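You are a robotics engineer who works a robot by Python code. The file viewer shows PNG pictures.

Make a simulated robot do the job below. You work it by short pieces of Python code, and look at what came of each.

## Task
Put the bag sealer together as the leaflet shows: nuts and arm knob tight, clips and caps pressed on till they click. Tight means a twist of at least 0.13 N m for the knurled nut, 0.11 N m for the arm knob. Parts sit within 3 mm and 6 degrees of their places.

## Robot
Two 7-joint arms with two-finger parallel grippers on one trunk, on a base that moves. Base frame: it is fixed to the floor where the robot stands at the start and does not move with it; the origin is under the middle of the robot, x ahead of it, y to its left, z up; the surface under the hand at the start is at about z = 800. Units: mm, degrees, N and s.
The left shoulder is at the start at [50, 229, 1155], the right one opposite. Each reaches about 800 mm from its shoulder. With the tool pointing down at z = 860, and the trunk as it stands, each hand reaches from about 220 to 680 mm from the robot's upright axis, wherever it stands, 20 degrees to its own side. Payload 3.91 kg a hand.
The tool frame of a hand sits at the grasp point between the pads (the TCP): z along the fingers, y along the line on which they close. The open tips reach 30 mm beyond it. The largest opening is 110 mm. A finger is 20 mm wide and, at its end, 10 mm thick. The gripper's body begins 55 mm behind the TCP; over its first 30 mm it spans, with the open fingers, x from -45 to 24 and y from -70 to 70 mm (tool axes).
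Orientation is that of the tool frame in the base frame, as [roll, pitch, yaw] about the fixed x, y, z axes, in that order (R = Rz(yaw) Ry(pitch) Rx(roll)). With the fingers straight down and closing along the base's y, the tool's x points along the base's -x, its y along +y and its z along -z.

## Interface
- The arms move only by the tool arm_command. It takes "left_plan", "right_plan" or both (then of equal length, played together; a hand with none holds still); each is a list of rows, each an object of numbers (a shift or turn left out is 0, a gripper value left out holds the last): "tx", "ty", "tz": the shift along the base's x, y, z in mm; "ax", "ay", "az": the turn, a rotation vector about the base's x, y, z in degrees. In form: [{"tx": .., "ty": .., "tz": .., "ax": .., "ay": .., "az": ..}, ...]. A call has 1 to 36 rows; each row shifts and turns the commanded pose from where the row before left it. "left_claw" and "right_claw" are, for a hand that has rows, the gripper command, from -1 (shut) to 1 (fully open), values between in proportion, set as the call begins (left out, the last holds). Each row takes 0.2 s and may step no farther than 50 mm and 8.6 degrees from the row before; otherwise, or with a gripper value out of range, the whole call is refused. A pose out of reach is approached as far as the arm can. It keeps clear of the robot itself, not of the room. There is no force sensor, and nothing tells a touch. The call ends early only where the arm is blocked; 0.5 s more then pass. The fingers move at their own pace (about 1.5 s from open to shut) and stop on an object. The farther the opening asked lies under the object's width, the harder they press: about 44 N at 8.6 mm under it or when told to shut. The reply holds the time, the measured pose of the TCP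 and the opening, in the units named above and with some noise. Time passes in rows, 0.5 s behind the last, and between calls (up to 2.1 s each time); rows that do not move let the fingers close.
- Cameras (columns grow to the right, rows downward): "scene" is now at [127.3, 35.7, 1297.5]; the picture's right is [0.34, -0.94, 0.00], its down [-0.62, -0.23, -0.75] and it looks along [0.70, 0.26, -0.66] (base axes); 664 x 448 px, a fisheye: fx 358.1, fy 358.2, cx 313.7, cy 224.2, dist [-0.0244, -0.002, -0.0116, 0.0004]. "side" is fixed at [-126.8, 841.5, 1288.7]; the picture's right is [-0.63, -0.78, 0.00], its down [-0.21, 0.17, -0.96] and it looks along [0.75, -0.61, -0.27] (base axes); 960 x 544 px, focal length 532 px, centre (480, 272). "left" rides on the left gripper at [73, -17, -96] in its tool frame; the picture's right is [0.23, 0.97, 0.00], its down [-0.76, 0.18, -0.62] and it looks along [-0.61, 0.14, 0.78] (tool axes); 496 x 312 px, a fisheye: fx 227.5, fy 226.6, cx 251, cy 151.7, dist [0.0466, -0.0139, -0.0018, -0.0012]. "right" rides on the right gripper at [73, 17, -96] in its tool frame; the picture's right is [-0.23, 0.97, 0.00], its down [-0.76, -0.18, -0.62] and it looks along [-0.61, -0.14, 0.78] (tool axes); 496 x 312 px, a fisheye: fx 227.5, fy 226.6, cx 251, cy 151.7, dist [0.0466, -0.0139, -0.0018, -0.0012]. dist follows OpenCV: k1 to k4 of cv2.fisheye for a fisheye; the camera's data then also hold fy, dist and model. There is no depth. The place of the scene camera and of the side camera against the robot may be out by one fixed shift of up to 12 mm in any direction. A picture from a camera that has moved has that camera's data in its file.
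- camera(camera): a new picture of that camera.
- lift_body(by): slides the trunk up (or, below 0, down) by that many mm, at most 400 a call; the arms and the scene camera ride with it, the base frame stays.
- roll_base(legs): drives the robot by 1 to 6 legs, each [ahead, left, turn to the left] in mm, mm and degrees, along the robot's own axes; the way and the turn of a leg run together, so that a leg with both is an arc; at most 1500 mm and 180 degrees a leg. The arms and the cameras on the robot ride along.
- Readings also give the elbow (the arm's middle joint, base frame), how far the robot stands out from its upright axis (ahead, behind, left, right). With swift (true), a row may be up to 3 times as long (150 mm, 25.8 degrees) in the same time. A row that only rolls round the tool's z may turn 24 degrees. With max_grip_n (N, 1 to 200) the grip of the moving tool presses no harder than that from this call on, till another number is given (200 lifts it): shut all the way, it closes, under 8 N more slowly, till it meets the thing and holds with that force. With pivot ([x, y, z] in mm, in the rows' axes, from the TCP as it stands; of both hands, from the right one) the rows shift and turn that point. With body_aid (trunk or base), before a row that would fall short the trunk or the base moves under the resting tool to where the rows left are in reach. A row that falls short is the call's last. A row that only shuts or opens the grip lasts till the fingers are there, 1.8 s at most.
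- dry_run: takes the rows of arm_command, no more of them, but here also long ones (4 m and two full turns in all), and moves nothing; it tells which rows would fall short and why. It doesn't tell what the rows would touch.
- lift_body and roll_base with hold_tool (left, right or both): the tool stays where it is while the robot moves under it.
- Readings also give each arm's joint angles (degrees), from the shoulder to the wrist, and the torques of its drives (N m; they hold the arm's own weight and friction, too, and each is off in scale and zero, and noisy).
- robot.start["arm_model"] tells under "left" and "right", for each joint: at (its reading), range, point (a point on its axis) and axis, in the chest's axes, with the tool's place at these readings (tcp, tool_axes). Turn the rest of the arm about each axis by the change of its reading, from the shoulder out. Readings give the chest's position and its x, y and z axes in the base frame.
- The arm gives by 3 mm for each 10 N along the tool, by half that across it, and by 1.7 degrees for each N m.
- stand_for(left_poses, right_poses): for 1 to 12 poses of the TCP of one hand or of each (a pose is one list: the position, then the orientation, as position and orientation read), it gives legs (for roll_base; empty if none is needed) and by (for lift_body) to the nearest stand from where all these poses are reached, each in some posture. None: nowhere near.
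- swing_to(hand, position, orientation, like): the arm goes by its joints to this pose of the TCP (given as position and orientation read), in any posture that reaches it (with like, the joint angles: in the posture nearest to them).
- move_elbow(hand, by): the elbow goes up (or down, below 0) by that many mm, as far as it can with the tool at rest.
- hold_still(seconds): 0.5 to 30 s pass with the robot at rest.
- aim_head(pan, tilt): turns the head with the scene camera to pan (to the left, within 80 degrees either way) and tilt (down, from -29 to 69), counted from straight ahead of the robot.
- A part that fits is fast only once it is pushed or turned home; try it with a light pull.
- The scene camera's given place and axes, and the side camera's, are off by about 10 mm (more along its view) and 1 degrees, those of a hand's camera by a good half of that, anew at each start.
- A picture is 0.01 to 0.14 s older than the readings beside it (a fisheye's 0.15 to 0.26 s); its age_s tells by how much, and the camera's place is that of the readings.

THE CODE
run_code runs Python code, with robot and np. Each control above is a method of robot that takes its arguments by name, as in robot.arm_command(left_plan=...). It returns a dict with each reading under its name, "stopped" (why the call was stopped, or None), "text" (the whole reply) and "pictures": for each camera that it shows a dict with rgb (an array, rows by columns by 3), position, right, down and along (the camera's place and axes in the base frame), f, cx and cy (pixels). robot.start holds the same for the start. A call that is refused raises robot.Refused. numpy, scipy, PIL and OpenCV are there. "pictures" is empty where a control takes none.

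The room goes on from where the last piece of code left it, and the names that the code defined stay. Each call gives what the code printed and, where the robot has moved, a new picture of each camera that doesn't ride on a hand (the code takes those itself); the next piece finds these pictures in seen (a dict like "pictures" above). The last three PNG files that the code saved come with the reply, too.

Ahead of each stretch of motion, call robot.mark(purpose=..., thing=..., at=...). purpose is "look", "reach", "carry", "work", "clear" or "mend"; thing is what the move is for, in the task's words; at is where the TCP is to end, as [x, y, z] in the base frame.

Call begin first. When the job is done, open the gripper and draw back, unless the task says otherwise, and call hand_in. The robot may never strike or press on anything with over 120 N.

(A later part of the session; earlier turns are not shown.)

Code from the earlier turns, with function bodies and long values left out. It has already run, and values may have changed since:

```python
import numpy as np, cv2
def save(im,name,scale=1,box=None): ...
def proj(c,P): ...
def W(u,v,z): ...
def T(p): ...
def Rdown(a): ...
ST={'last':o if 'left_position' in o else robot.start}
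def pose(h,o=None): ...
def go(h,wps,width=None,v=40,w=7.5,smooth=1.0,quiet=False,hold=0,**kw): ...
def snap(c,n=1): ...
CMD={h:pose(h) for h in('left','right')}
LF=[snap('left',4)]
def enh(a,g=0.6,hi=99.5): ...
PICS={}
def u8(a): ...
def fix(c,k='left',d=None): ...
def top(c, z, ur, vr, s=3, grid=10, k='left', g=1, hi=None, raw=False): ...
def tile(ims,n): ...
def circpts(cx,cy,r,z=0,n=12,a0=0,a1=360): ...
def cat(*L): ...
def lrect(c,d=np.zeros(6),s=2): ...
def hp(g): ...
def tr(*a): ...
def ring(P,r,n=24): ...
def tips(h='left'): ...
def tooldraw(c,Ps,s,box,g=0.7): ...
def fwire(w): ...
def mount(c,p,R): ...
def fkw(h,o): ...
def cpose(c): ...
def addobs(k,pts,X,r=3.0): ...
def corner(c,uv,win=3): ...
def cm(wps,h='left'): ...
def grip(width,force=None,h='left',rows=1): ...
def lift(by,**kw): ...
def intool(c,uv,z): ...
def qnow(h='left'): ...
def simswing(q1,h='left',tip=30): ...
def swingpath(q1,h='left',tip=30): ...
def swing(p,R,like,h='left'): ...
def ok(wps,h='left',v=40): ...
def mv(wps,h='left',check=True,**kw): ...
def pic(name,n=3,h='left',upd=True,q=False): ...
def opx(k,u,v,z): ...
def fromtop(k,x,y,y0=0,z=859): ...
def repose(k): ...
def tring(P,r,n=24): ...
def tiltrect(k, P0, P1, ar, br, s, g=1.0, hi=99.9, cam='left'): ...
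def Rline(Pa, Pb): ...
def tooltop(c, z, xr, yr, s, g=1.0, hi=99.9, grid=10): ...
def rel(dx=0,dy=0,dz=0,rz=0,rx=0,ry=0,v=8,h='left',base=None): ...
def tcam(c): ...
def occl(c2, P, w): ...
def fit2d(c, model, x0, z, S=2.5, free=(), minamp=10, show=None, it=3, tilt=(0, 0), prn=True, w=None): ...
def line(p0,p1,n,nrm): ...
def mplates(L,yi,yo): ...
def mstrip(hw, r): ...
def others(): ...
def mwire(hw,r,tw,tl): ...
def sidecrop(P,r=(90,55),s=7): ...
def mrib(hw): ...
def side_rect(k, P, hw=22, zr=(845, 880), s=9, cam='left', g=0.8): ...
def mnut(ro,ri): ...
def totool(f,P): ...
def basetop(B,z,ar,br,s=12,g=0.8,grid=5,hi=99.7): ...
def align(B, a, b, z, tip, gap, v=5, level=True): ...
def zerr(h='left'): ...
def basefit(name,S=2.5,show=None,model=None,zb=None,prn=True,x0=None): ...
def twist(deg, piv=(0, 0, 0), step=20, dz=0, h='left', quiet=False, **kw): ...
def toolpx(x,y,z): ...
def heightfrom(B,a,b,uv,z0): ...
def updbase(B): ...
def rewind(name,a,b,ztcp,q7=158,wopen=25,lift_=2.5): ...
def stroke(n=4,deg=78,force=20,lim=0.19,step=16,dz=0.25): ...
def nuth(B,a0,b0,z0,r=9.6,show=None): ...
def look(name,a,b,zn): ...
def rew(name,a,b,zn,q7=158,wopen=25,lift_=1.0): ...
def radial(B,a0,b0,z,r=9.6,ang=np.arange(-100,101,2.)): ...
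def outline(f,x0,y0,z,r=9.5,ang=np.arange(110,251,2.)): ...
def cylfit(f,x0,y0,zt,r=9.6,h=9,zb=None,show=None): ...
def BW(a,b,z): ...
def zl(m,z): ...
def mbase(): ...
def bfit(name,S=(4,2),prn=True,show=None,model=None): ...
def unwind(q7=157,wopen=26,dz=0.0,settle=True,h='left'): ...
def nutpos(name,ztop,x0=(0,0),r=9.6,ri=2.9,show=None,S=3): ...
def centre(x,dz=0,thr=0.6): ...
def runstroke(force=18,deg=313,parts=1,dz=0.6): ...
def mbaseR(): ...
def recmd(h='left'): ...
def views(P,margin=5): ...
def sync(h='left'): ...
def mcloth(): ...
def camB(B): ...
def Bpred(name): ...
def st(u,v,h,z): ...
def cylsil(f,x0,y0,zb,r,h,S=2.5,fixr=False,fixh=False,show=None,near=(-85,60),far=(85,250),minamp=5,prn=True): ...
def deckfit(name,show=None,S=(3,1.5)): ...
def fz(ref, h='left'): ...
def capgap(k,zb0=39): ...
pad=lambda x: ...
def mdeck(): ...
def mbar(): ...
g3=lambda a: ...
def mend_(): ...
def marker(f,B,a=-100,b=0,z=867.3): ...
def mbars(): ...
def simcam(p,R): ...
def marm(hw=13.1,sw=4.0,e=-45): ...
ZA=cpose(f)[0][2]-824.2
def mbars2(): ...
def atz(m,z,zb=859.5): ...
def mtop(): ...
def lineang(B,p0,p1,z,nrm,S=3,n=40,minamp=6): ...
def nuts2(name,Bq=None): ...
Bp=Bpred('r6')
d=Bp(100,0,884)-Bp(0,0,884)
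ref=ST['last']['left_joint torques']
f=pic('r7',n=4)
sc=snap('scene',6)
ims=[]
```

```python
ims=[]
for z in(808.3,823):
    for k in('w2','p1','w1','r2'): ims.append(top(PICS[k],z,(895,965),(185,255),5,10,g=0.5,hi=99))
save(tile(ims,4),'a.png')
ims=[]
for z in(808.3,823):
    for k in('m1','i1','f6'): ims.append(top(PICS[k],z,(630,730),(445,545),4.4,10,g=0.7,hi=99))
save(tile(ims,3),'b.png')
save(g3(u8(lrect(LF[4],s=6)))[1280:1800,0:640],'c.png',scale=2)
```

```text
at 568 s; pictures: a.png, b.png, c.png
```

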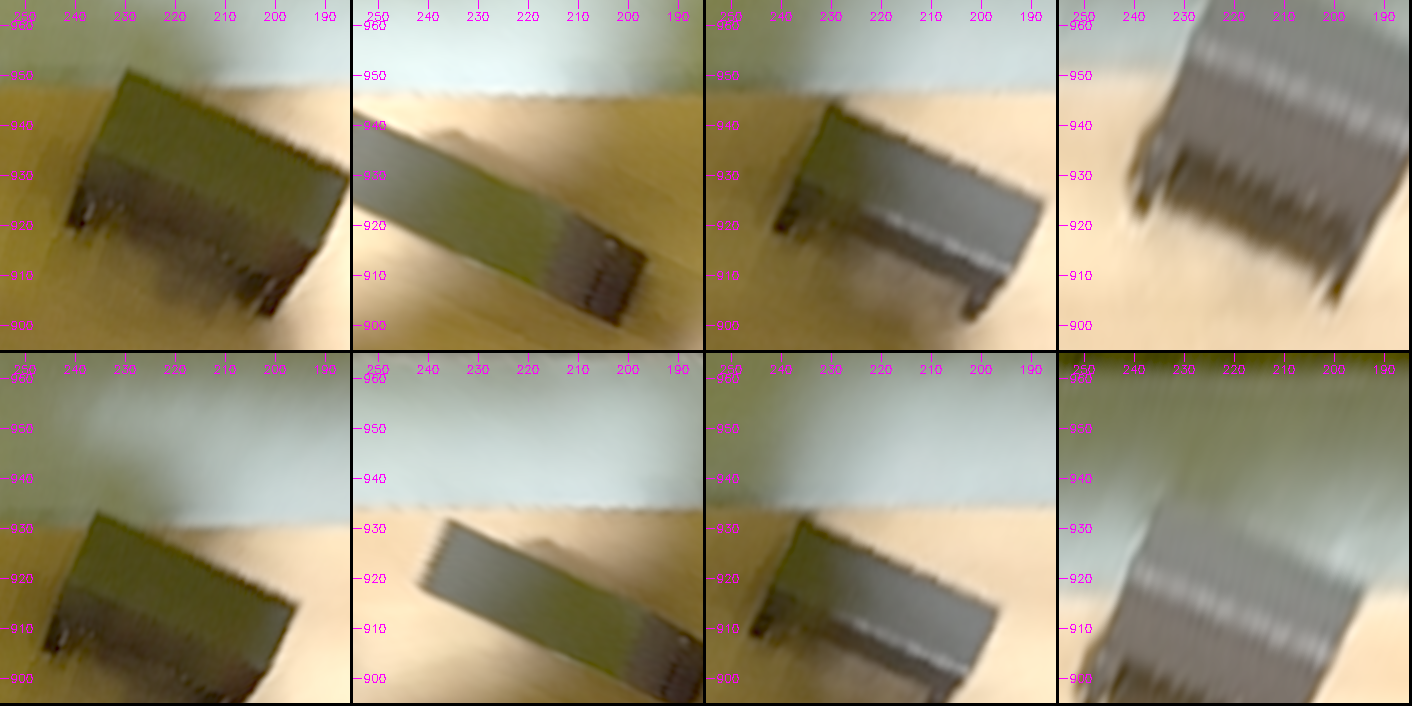

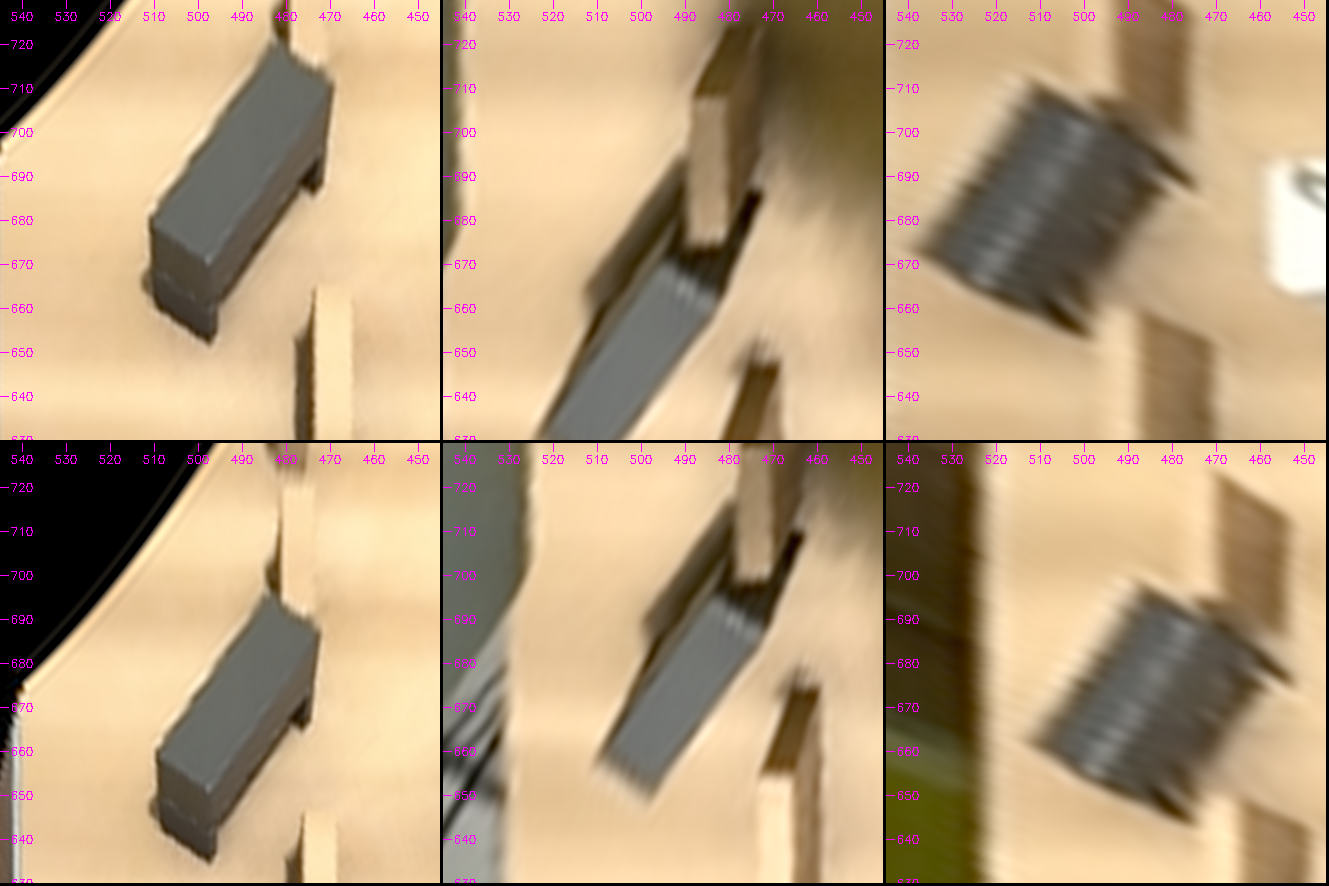

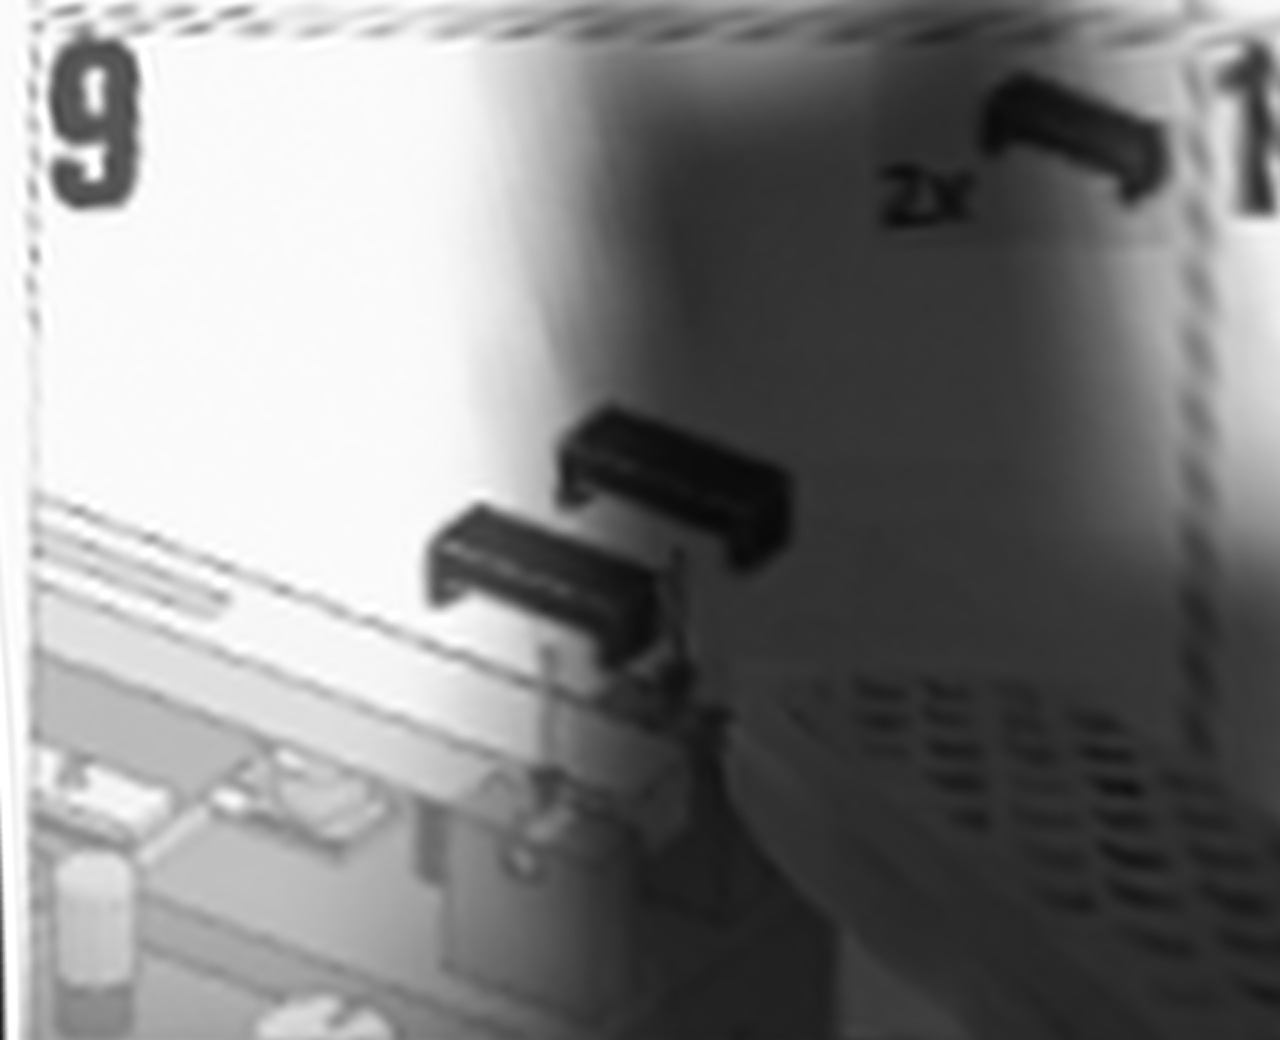

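```python
go('left',[rel(0,0,1.6,v=4)],hold=1);print(fz(ref))
robot.mark(purpose='clear',thing='white arm',at=[float(x) for x in W(598.5,-175,930)])
go('left',[],width=42,hold=2,quiet=True)
f0=pic('r8',n=4,upd=False);nuts2('r8')
xa=fit2d(f0,lambda hw,sw:marm(hw,sw,-46.2),[0,0,0,13.1,4.0],cpose(f0)[0][2]-892.2,S=2)
sync();p0=T(pose('left')[0])
Rc=Rdown(155.4);c1=W(917,218.8,0)+Rc[:,0]*3.5;c1=T(c1);print(c1)
robot.mark(purpose='reach',thing='black clip',at=[float(x) for x in W(c1[0],c1[1],845.7)])
wp=[(W(p0[0],p0[1],930),None,15),(W(655,-112,929),Rdown(100),35),(W(700,-45,902),Rdown(112),45),(W(850,150,890),Rdown(146),45),(W(c1[0]-3,c1[1]-4,870),Rc,35),(W(c1[0],c1[1],862),Rc,15),(W(c1[0],c1[1],846.5),Rc,12)]
mv(wp,hold=3,width=60)
f=pic('t1',n=5);zt=cpose(f)[0][2]-823.2
save(tile([enh(f0['rgb'],0.7),enh(f['rgb'],0.6)],1),'a.png',scale=2)
save(tooltop(f,zt,(-25,25),(-35,35),12,g=0.5,grid=5,hi=95),'b.png');print(zt)
```

```text
t=568.1 uvz=[ 597.9 -174.9  908.2] err=[-1.1  0.1  0.6] rerr=[0.1, 0.1, -0.45] yaw=87.00 w=25.2 q=[74.1, 57.9, -61.5, 90.2, 81.5, -104.8, 10.8] elb=[ 648.5  112.7 1023.7] tq=[10.99, 1.93, 4.87, 1.04, 0.23, 0.03, -0.02] stop=None
[1.1 0.4 3.9]
[r8] uvz=[597.75, -175.72, 906.3] yaw=87.07 lean(u,v)=[-0.19, 0.04] off=[-1.2 -0.7 -1.3] cam-read=[ 0.6 -0.7  0.6]
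nuts [[30.86, 28.05], [30.57, -28.66]] centre [30.71, -0.3] ang -0.29 z 34.8
fit [0.1, -0.13, 0.03, 13.09, 3.95] +- [10.0, 0.02, 0.03, 0.02, 0.02] n 112 med px 0.02
[913.8 220.3   0. ]
t=573.2 uvz=[915.1 221.1 847.2] err=[1.6 0.  0.9] rerr=[-0.27, 0.13, -0.6] yaw=154.80 w=60.6 q=[56.9, 103.1, -78.0, 55.6, 108.0, -77.5, 0.8] elb=[ 644.1  334.3 1095.8] tq=[1.67, 12.94, 4.21, -1.74, -0.02, -0.02, -0.01] stop=None
[t1] uvz=[915.46, 220.06, 846.97] yaw=154.82 lean(u,v)=[-0.08, -0.16] off=[ 1.9 -1.   0.7] cam-read=[ 0.4 -1.  -0.7]
23.773399836617614
at 573 s; pictures: scene, side, a.png, b.png
```

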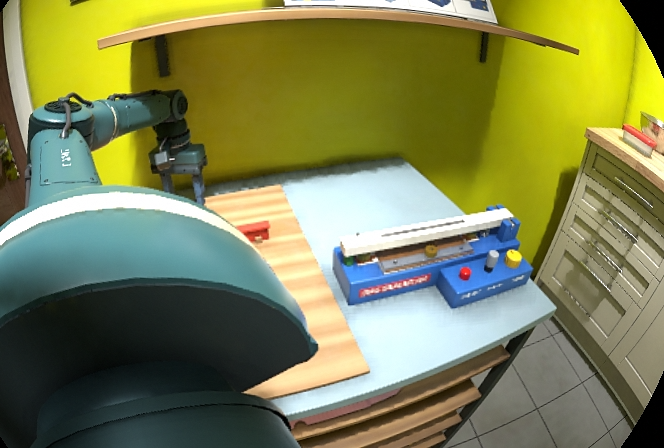

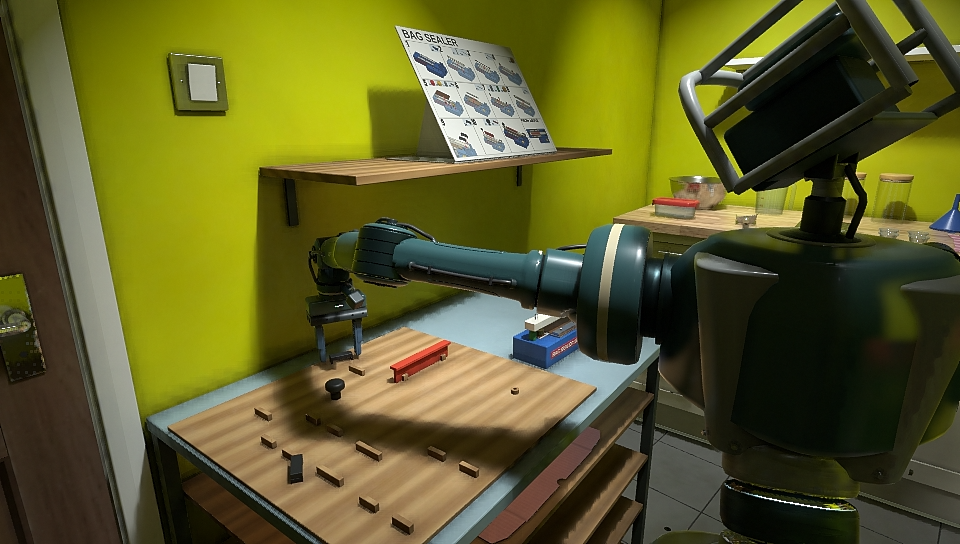

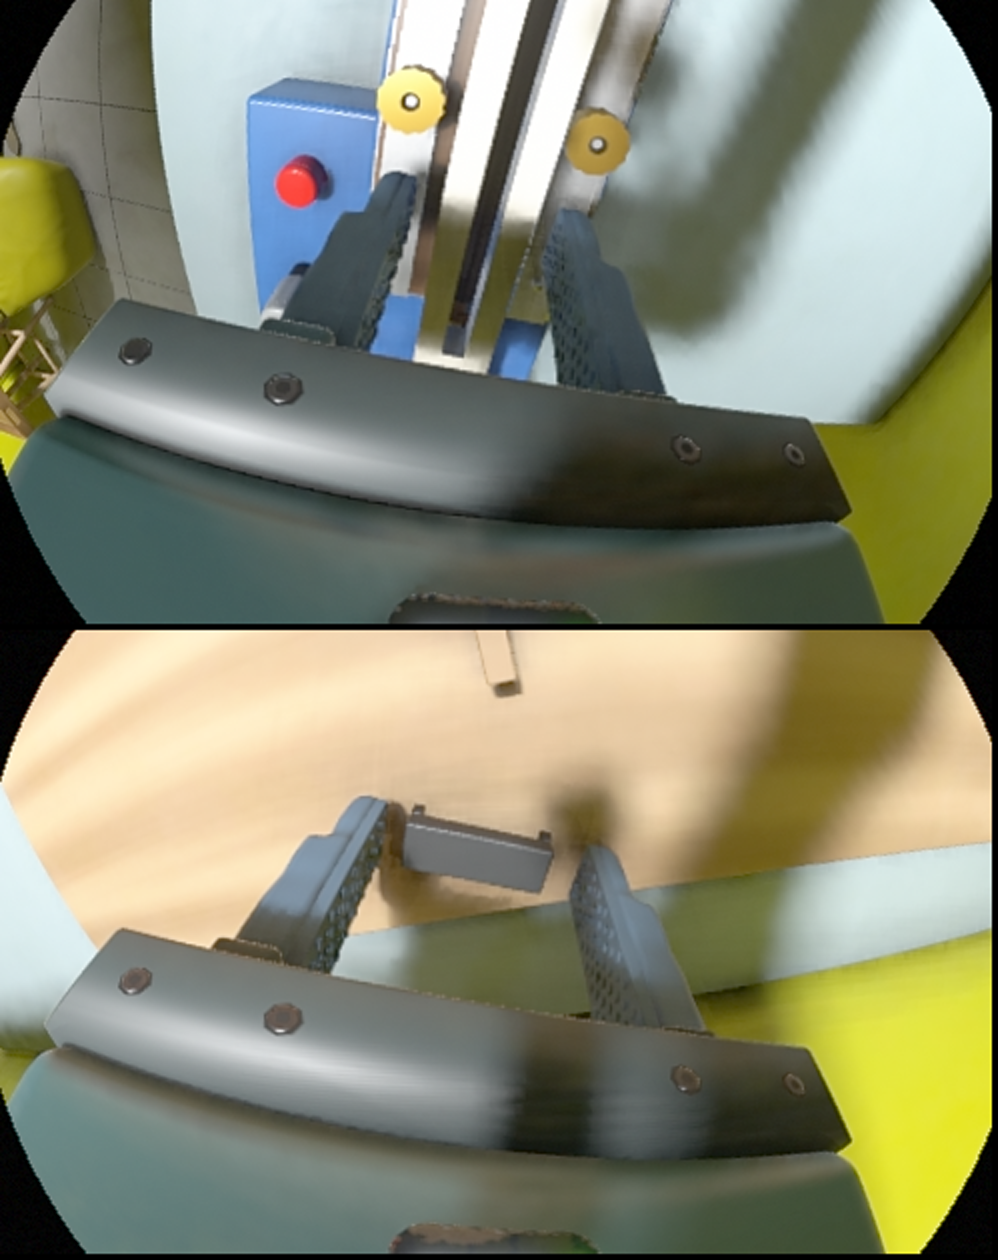

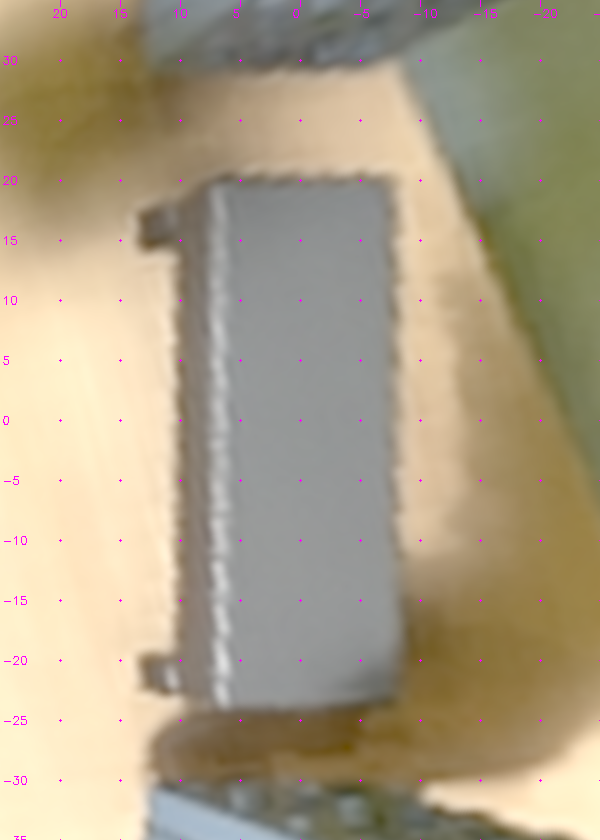

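```python
def mclip(hl=22.15,hw=7.5): return cat(line((-hw,-19),(-hw,19),24,(-1,0)),line((-5,hl),(5,hl),8,(0,1)),line((-5,-hl),(5,-hl),8,(0,-1)))
xc=fit2d(f,lambda hl:mclip(hl),[-0.8,-1.85,0,22.15],zt,S=2)
go('left',[rel(xc[0]+3.5,xc[1],1.0,xc[2])],quiet=True)
go('left',[],width=0,hold=1,max_grip_n=30)
f=pic('t2',n=5);ZC=cpose(f)[0][2]-823.0;print(ZC)
xc=fit2d(f,lambda hl:mclip(hl),[-3.5,0,0,22.15],ZC,S=2)
save(tooltop(f,ZC,(-25,25),(-35,35),12,g=0.5,grid=5,hi=95),'b2.png')
sync()
Rf=Rdown(180-2.85+0.3);pg=T(BW(-170.2,-26,0));print(pg)
robot.mark(purpose='carry',thing='black clip',at=[float(x) for x in BW(-170.2,-26,918)])
p0=T(pose('left')[0])
wp=[(W(p0[0],p0[1],865),None,15),(W(880,175,893),Rdown(157),35),(W(715,-130,903),Rdown(168),48),(W(665,-235,935),Rdown(173),40),(W(pg[0]+12,pg[1]+8,947),Rf,30),(W(pg[0]+1,pg[1]+2,946),Rf,15)]
mv(wp,hold=4)
f=pic('t3',n=6);Bp=Bpred('t3')
save(enh(f['rgb'],0.7),'a.png',scale=2)
save(tile([basetop(Bp,888.4,(-205,-135),(-45,45),9,grid=5),basetop(Bp,852.2,(-205,-135),(-45,45),9,grid=5)],2),'b.png');print(camB(Bp))
```

```text
fit [-0.78, -1.63, 0.12, 22.21] +- [0.05, 0.05, 0.26, 0.05] n 40 med px 0.12
t=574.7 uvz=[912.  220.9 846.5] err=[1.6 0.2 1.2] rerr=[-0.22, -0.01, -0.48] yaw=154.80 w=43.8 q=[56.8, 103.7, -78.3, 56.9, 108.1, -77.1, 1.4] elb=[ 640.9  335.  1098.1] tq=[0.91, 12.2, 3.78, -1.43, -0.04, -0.03, 0.05] stop=None
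[t2] uvz=[912.01, 220.19, 846.12] yaw=154.83 lean(u,v)=[-0.03, -0.28] off=[ 1.6 -0.5  0.8] cam-read=[-0.2 -0.4 -1. ]
23.11821491862679
fit [-2.6, 0.01, 0.24, 22.15] +- [0.06, 10.0, 0.22, 1.5] n 23 med px 0.14
[ 564.6 -314.     0. ]
t=579.4 uvz=[ 565.4 -312.7  947.9] err=[ 0.1 -1.5  2.1] rerr=[-0.2, 0.11, -0.25] yaw=177.20 w=43.8 q=[85.9, 28.3, -62.0, 50.0, 69.9, -106.9, 89.5] elb=[ 562.4  -21.4 1052.8] tq=[16.66, 0.79, 3.82, 2.27, 0.02, -0.01, -0.01] stop=None
[t3] uvz=[565.81, -314.08, 948.14] yaw=177.09 lean(u,v)=[-0.12, -0.31] off=[ 0.5 -2.8  2.3] cam-read=[ 0.5 -1.7  0.3]
[-180.2  -91.  1044. ]
at 579 s; pictures: scene, side, b2.png, a.png, b.png
```

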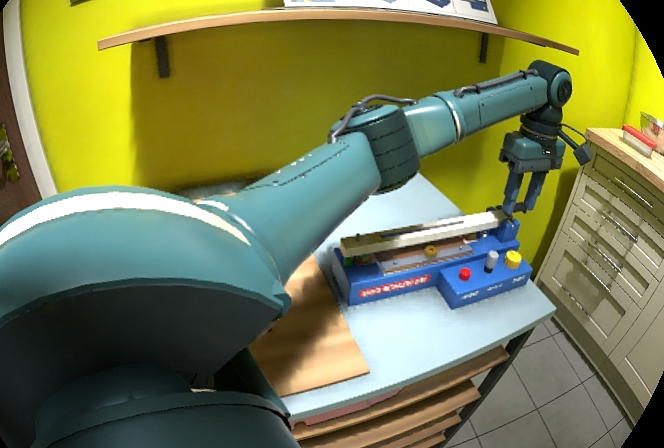

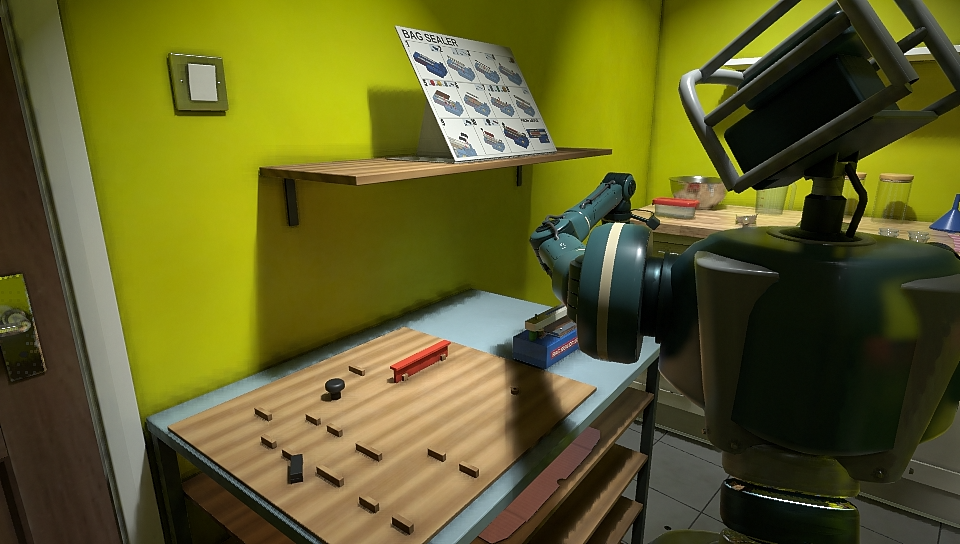

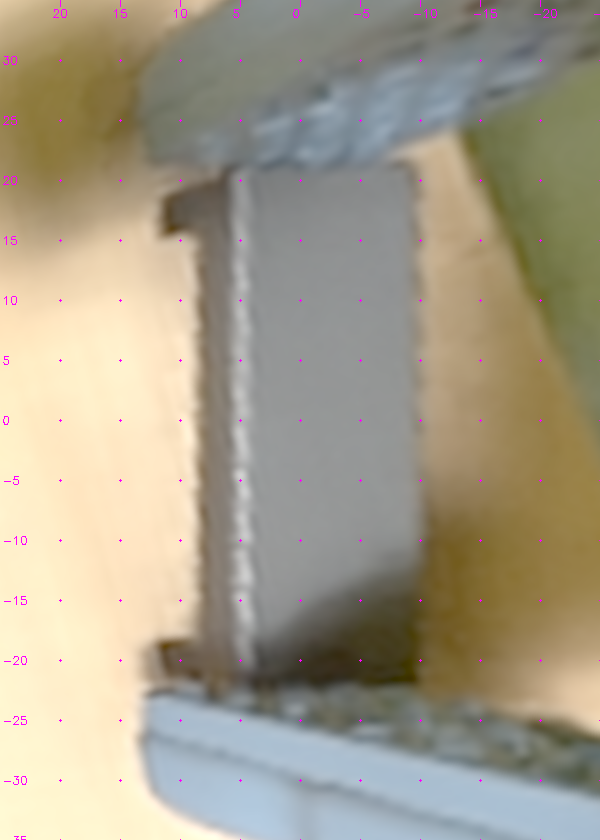

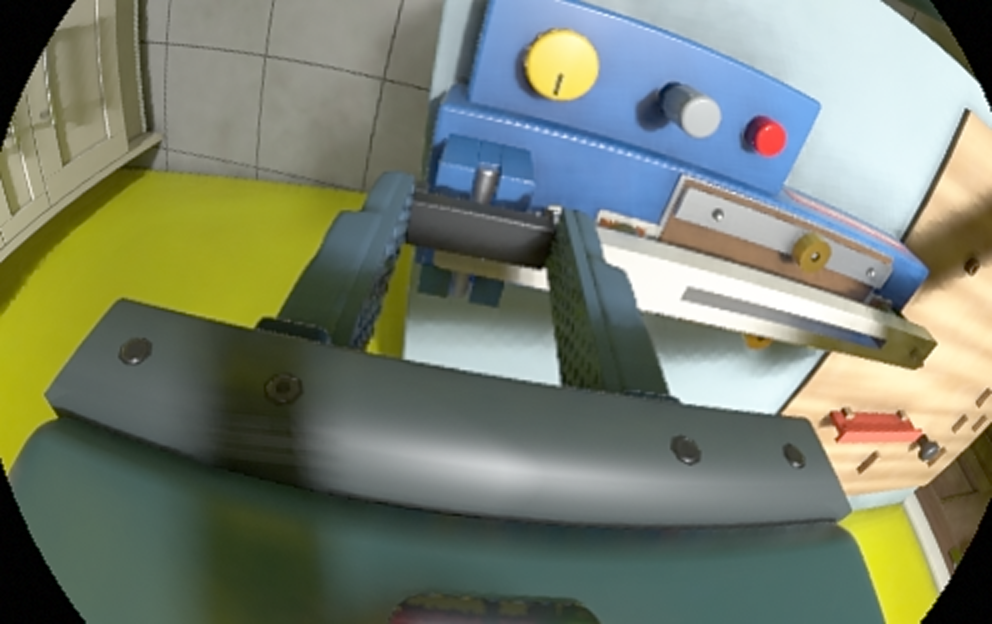

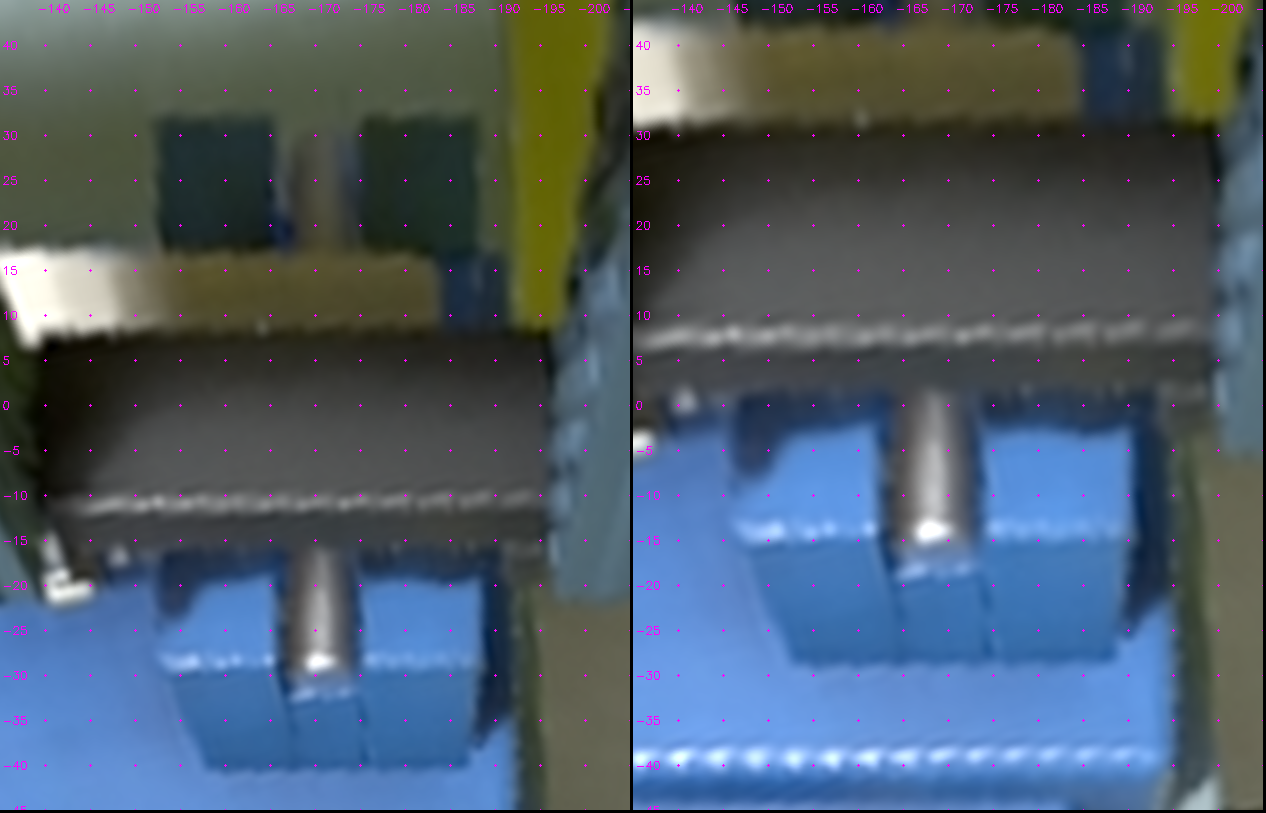

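```python
lineang(Bp,(-20,-38.8),(-190,-38.8),852.2,(0,-1),S=2)
lineang(Bp,(-153,-28.6),(-187,-28.6),852.2,(0,-1),S=2,n=16)
lineang(Bp,(-153,32),(-187,32),888.4,(0,1),S=2,n=16)
lineang(Bp,(-188.2,19),(-188.2,30),888.4,(-1,0),S=2,n=8)
lineang(Bp,(-152.3,19),(-152.3,30),888.4,(1,0),S=2,n=8)
lineang(Bp,(-188.2,-27),(-188.2,-20),888.4,(-1,0),S=2,n=8)
t=Bp(-170.25,-21.1,888.4);d=Bp(-100,-21.1,888.4)-t;ang=-np.degrees(np.arctan2(d[0],d[1]));print(t,ang)
xc=fit2d(f,lambda hl:mclip(hl),[-2.6,0,0,22.15],ZC,S=2)
def mfork(): return cat(atz(line((-153,-28.6),(-187,-28.6),16,(0,-1)),852.2,888.4),atz(line((-153,32),(-164,32),6,(0,1)),888.4,888.4),atz(line((-177,32),(-187,32),6,(0,1)),888.4,888.4),line((-188.2,20),(-188.2,30),6,(-1,0)),line((-152.3,20),(-152.3,30),6,(1,0)),atz(line((-152.5,-28.6),(-152.5,-28.6),1,(1,0)),870,888.4))
save(tooltop(f,ZC,(-25,25),(-35,35),12,g=0.5,grid=5,hi=95),'b2.png')
```

```text
line [-20.0, -36.42] [-190.0, -40.37] tilt deg 1.33 n 30 med 0.33
line [-153.0, -28.99] [-187.0, -28.73] tilt deg -0.44 n 16 med 0.1
line [-153.0, 32.14] [-187.0, 32.08] tilt deg -0.11 n 13 med 0.09
line [-188.06, 19.0] [-188.01, 30.0] tilt deg -0.28 n 8 med 0.1
line [-152.5, 19.0] [-152.37, 30.0] tilt deg 0.66 n 8 med 0.08
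line [-188.42, -27.0] [-188.42, -20.0] tilt deg -0.01 n 8 med 0.0
[-3.8  0.3 59.7] 0.03729568305125683
fit [-2.46, 0.0, -0.43, 22.15] +- [0.09, 10.0, 0.2, 1.5] n 24 med px 0.07
at 579 s; pictures: b2.png
```

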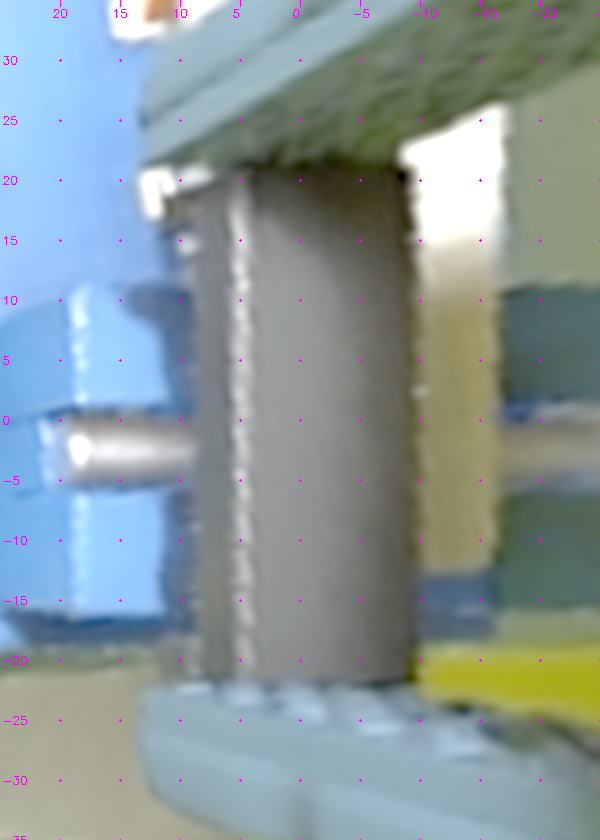

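```python
go('left',[rel(-1.25,0.45,18,v=10)],hold=4)
f=pic('t4',n=6);Bp=Bpred('t4')
def forkpos(Bp,db=0):
    e=lineang(Bp,(-153,-28.8),(-187,-28.8),852.2,(0,-1),S=3,n=16)
    l=lineang(Bp,(-188.2,-28.6),(-188.2,-28.6+0.01),888.4,(-1,0),S=3,n=3) if 0 else None
    return e
forkpos(Bp)
save(tile([basetop(Bp,888.4,(-205,-135),(-45,45),9,grid=5),basetop(Bp,852.2,(-205,-135),(-45,45),9,grid=5)],2),'b.png');print(camB(Bp),Bp(-170.25,-21.25,888.4))
```

```text
t=580.9 uvz=[ 566.2 -311.2  928.1] err=[-0.3 -0.3  0.3] rerr=[-0.1, 0.1, -0.25] yaw=177.20 w=43.8 q=[83.6, 29.1, -61.8, 51.4, 69.5, -105.4, 89.8] elb=[ 561.   -18.1 1045.9] tq=[17.07, 0.22, 3.96, 2.36, 0.03, -0.02, 0.0] stop=None
[t4] uvz=[566.9, -312.41, 928.77] yaw=177.18 lean(u,v)=[-0.09, -0.17] off=[ 0.4 -1.6  1. ] cam-read=[ 1.1 -1.5  1.1]
line [-153.0, -29.47] [-187.0, -29.46] tilt deg -0.02 n 16 med 0.11
[-178.8  -90.  1024.6] [-2.6 -1.7 40.4]
at 581 s; pictures: scene, side, b.png
```

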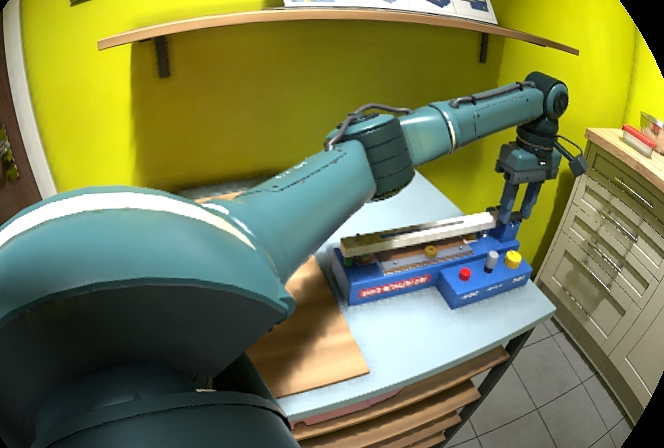

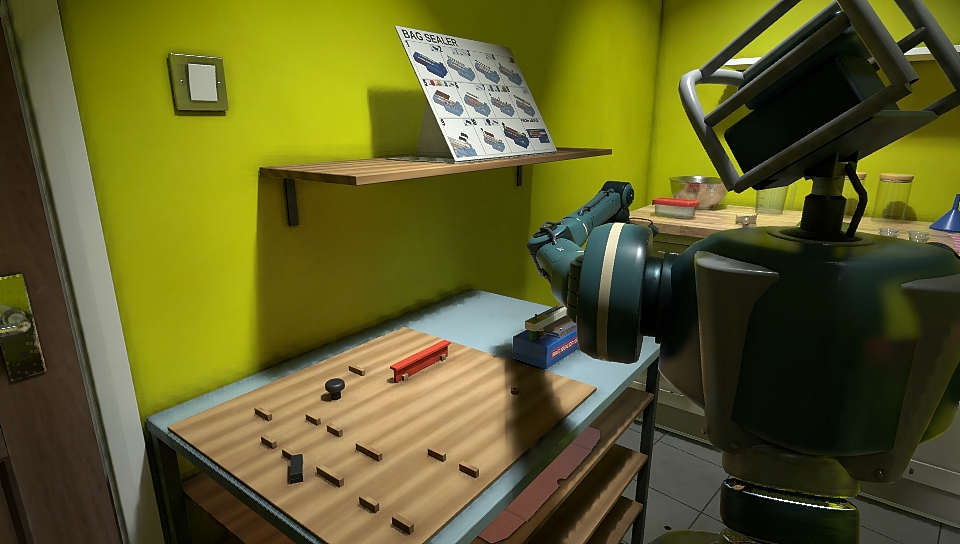

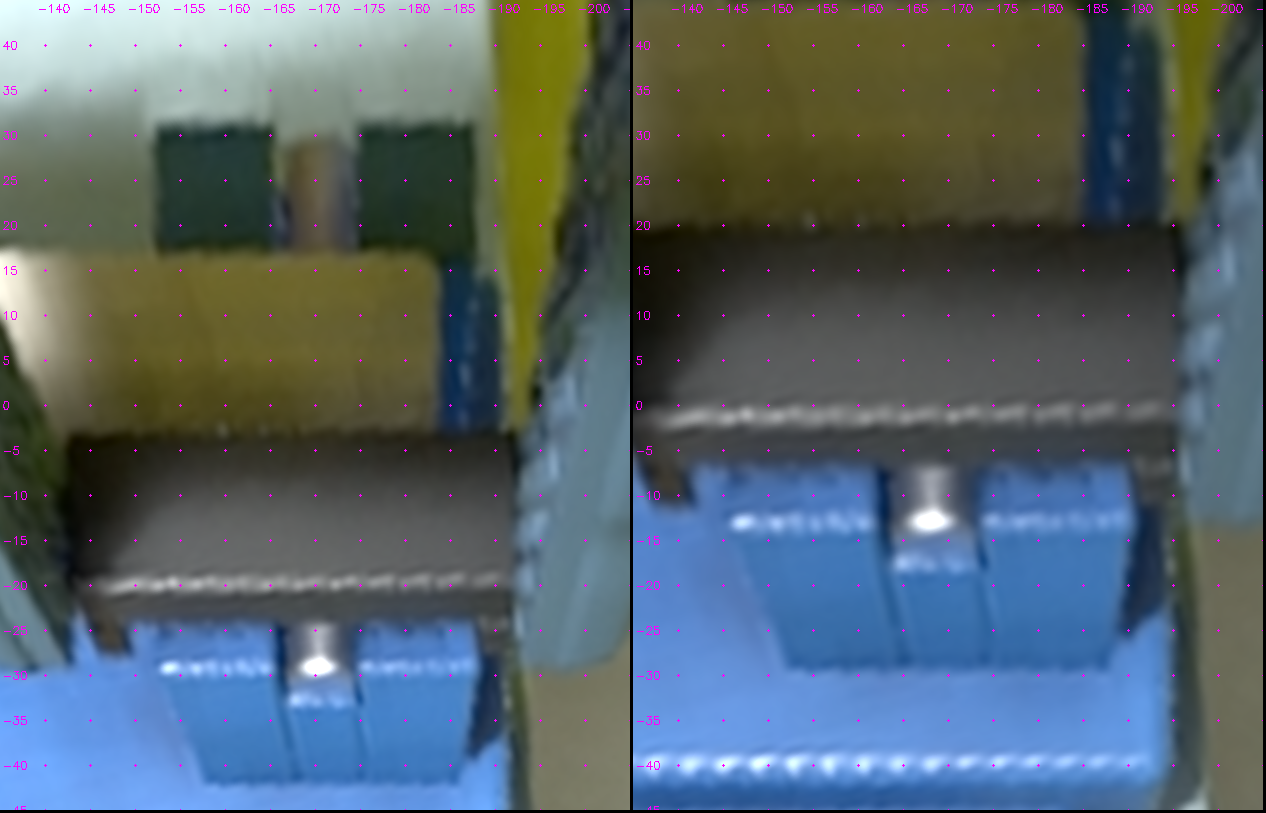

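```python
ref=ST['last']['left_joint torques'];z0=zerr()
go('left',[rel(0.4,-1.15,0.8,v=4),rel(0.4,-1.15,8,v=5)],hold=3,width=0,max_grip_n=44)
print(fz(ref),zerr()-z0)
f=pic('t5',n=5,upd=False);Bp=Bpred('t5');forkpos(Bp)
save(tile([basetop(Bp,888.4,(-205,-135),(-45,45),9,grid=5)],1),'b.png');print(camB(Bp),Bp(-170.25,-21.25,888.4))
```

```text
t=582.2 uvz=[ 565.7 -312.3  921.9] err=[-0.4 -0.3  2.1] rerr=[-0.2, 0.01, -0.25] yaw=177.20 w=43.5 q=[83.0, 29.0, -61.8, 51.4, 69.2, -104.7, 89.8] elb=[ 559.6  -19.3 1039.5] tq=[15.26, 0.45, 3.3, 1.81, -0.08, -0.13, -0.01] stop=None
[-0.6 -0.5  3.1] 1.7999999999999545
[t5] uvz=[566.22, -312.8, 922.06] yaw=177.12 lean(u,v)=[0.01, -0.38] off=[ 0.1 -0.8  2.3] cam-read=[ 0.7 -0.   0.1]
line [-153.0, -29.47] [-187.0, -29.17] tilt deg -0.52 n 16 med 0.1
[-178.8  -90.8 1017.8] [-3.1 -1.1 33.7]
at 582 s; pictures: scene, side, b.png
```

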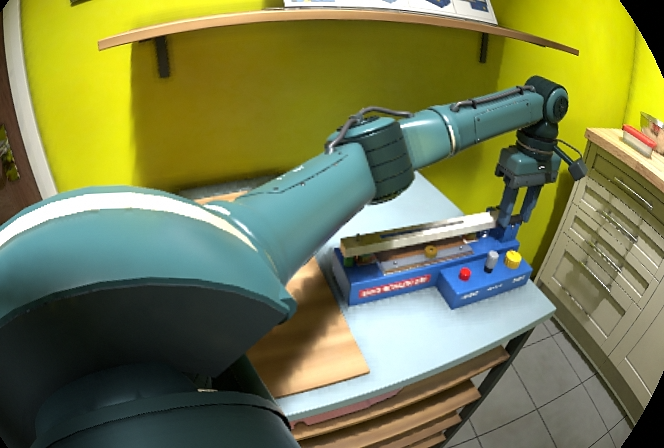

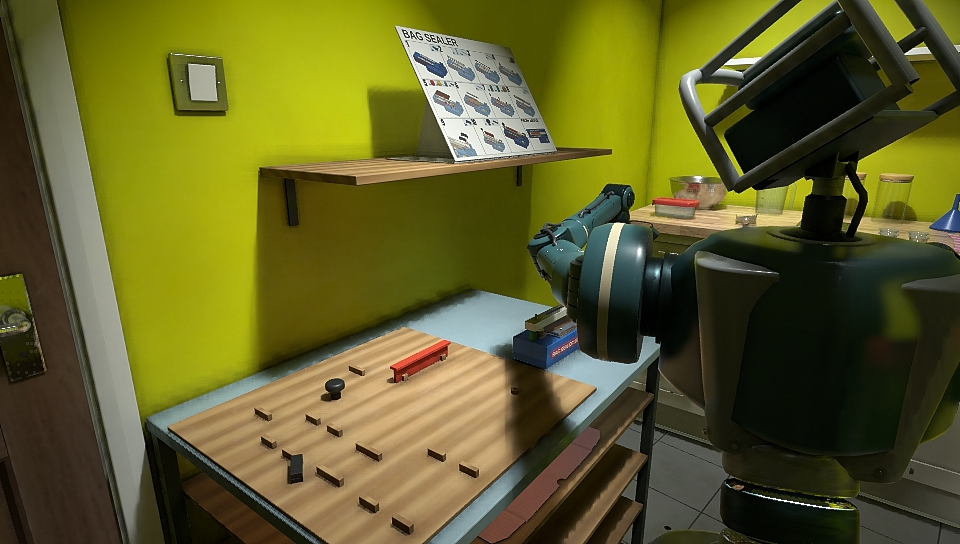

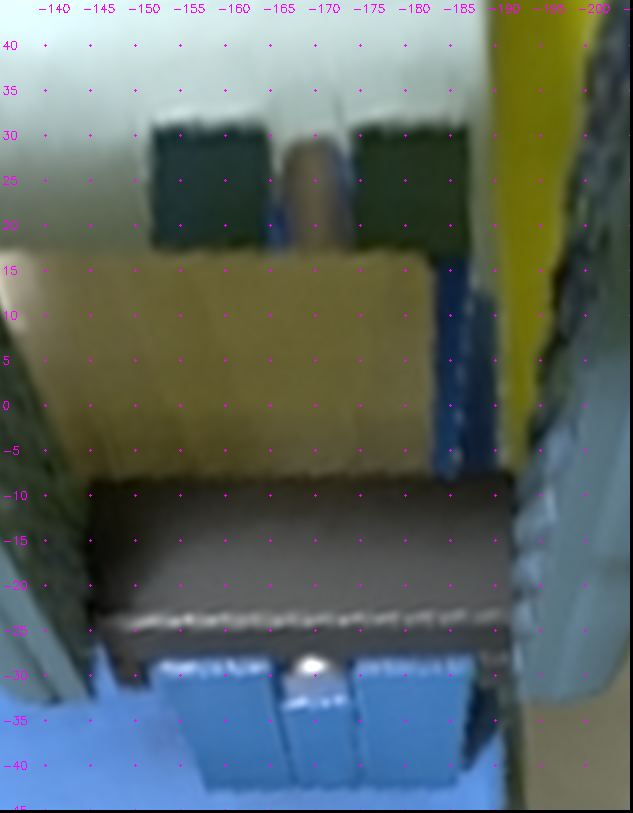

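```python
robot.mark(purpose='work',thing='black clip',at=[float(x) for x in W(565.7,-312.3,918.5)])
base=(CMD['left'][0].copy(),CMD['left'][1].copy())
go('left',[rel(0.4,1.1,14.5,v=5)],hold=2)
print(fz(ref),zerr()-z0)
f=pic('t6',n=5,upd=False);Bp=Bpred('t6');forkpos(Bp)
save(tile([basetop(Bp,888.4,(-205,-135),(-45,45),9,grid=5),tooltop(f,ZC,(-25,25),(-35,35),11.5,g=0.5,grid=5,hi=95)],2),'b.png');print(camB(Bp),Bp(-170.25,-21.25,888.4))
```

```text
t=583.5 uvz=[ 564.5 -311.5  920.4] err=[-1.3 -0.6 15.1] rerr=[-1.11, -0.25, -0.35] yaw=177.10 w=43.5 q=[82.4, 29.1, -61.5, 51.9, 68.7, -104.0, 90.1] elb=[ 561.3  -17.  1038.9] tq=[2.26, -0.22, -0.34, 0.22, 0.8, -0.34, -0.02] stop=None
[ 3.  -1.8 24.1] 14.799999999999955
[t6] uvz=[565.33, -313.13, 920.62] yaw=177.20 lean(u,v)=[0.2, -1.0] off=[-0.4 -2.3 15.3] cam-read=[ 1.4 -2.3  0.2]
line [-153.0, -29.77] [-187.0, -29.63] tilt deg -0.23 n 16 med 0.01
[-178.3  -92.1 1016.2] [-3.9 -0.4 32.2]
at 584 s; pictures: scene, side, b.png
```

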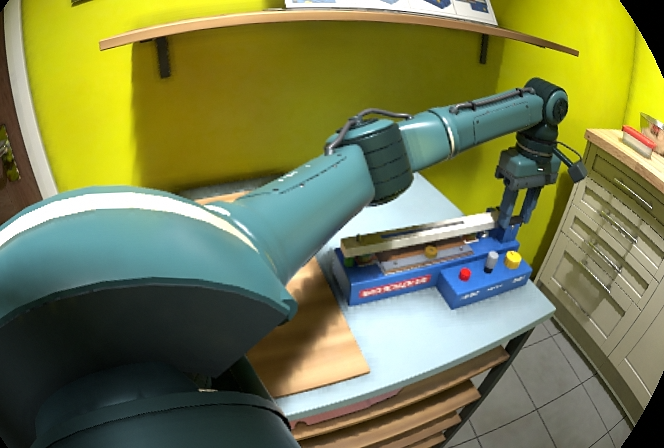

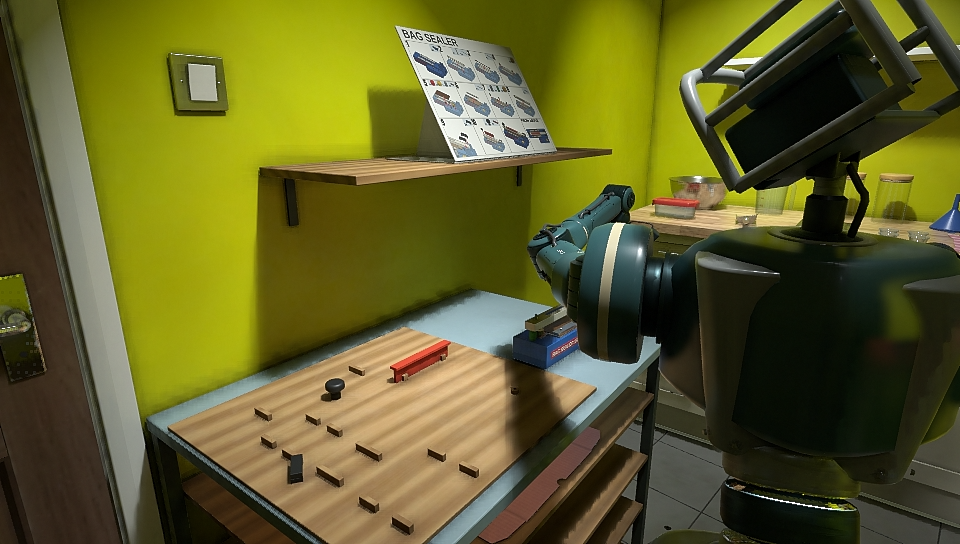

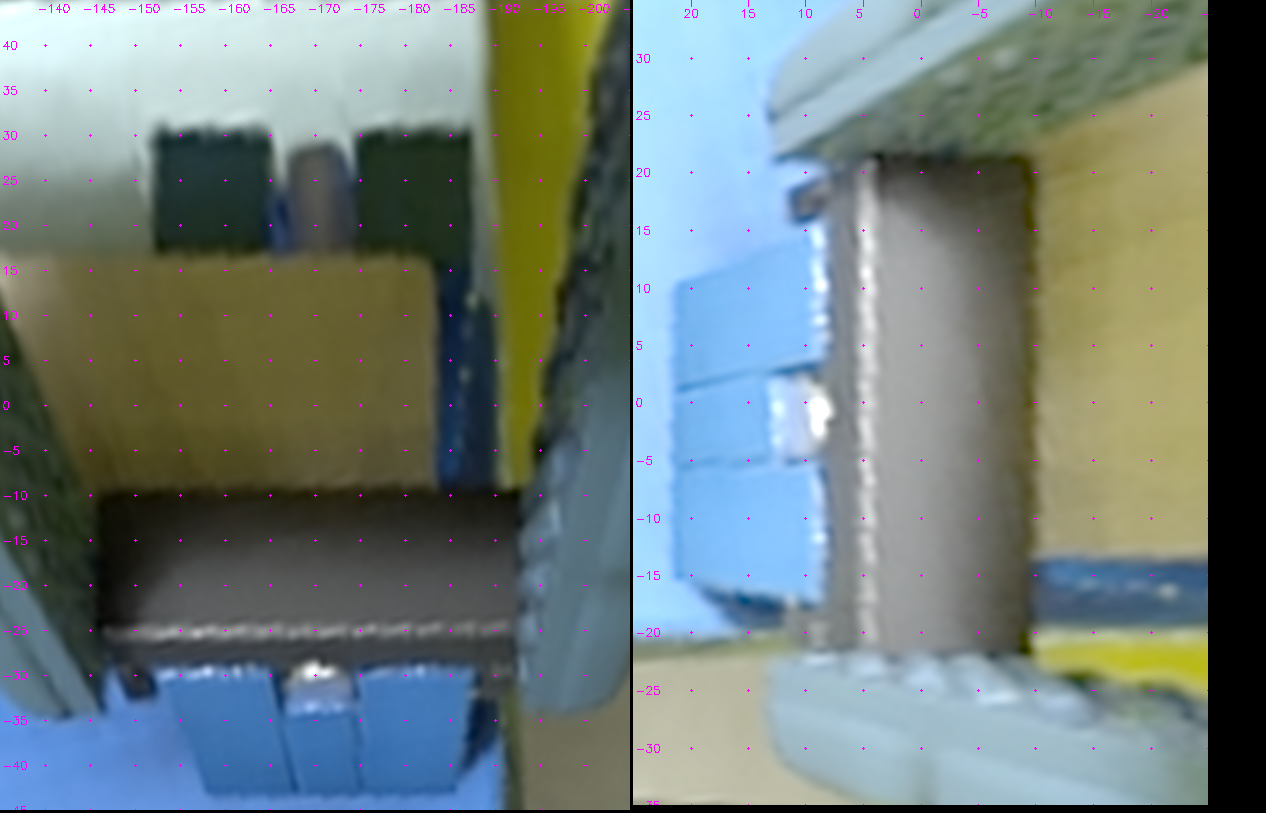

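```python
go('left',[rel(0,0,-1.0,base=base,v=8)],hold=3)
print(fz(ref),zerr()-z0)
```

```text
t=584.8 uvz=[ 564.6 -311.7  920.5] err=[-1.5  0.3 -0.3] rerr=[-0.59, 0.13, -0.35] yaw=177.10 w=43.5 q=[82.5, 29.1, -61.3, 51.9, 68.9, -104.5, 90.1] elb=[ 561.3  -17.  1038.9] tq=[16.74, 2.44, 3.66, 1.47, -0.67, -0.34, -0.12] stop=None
[-3.7 -1.4  0.3] -0.6000000000000227
at 585 s; pictures: scene, side
```

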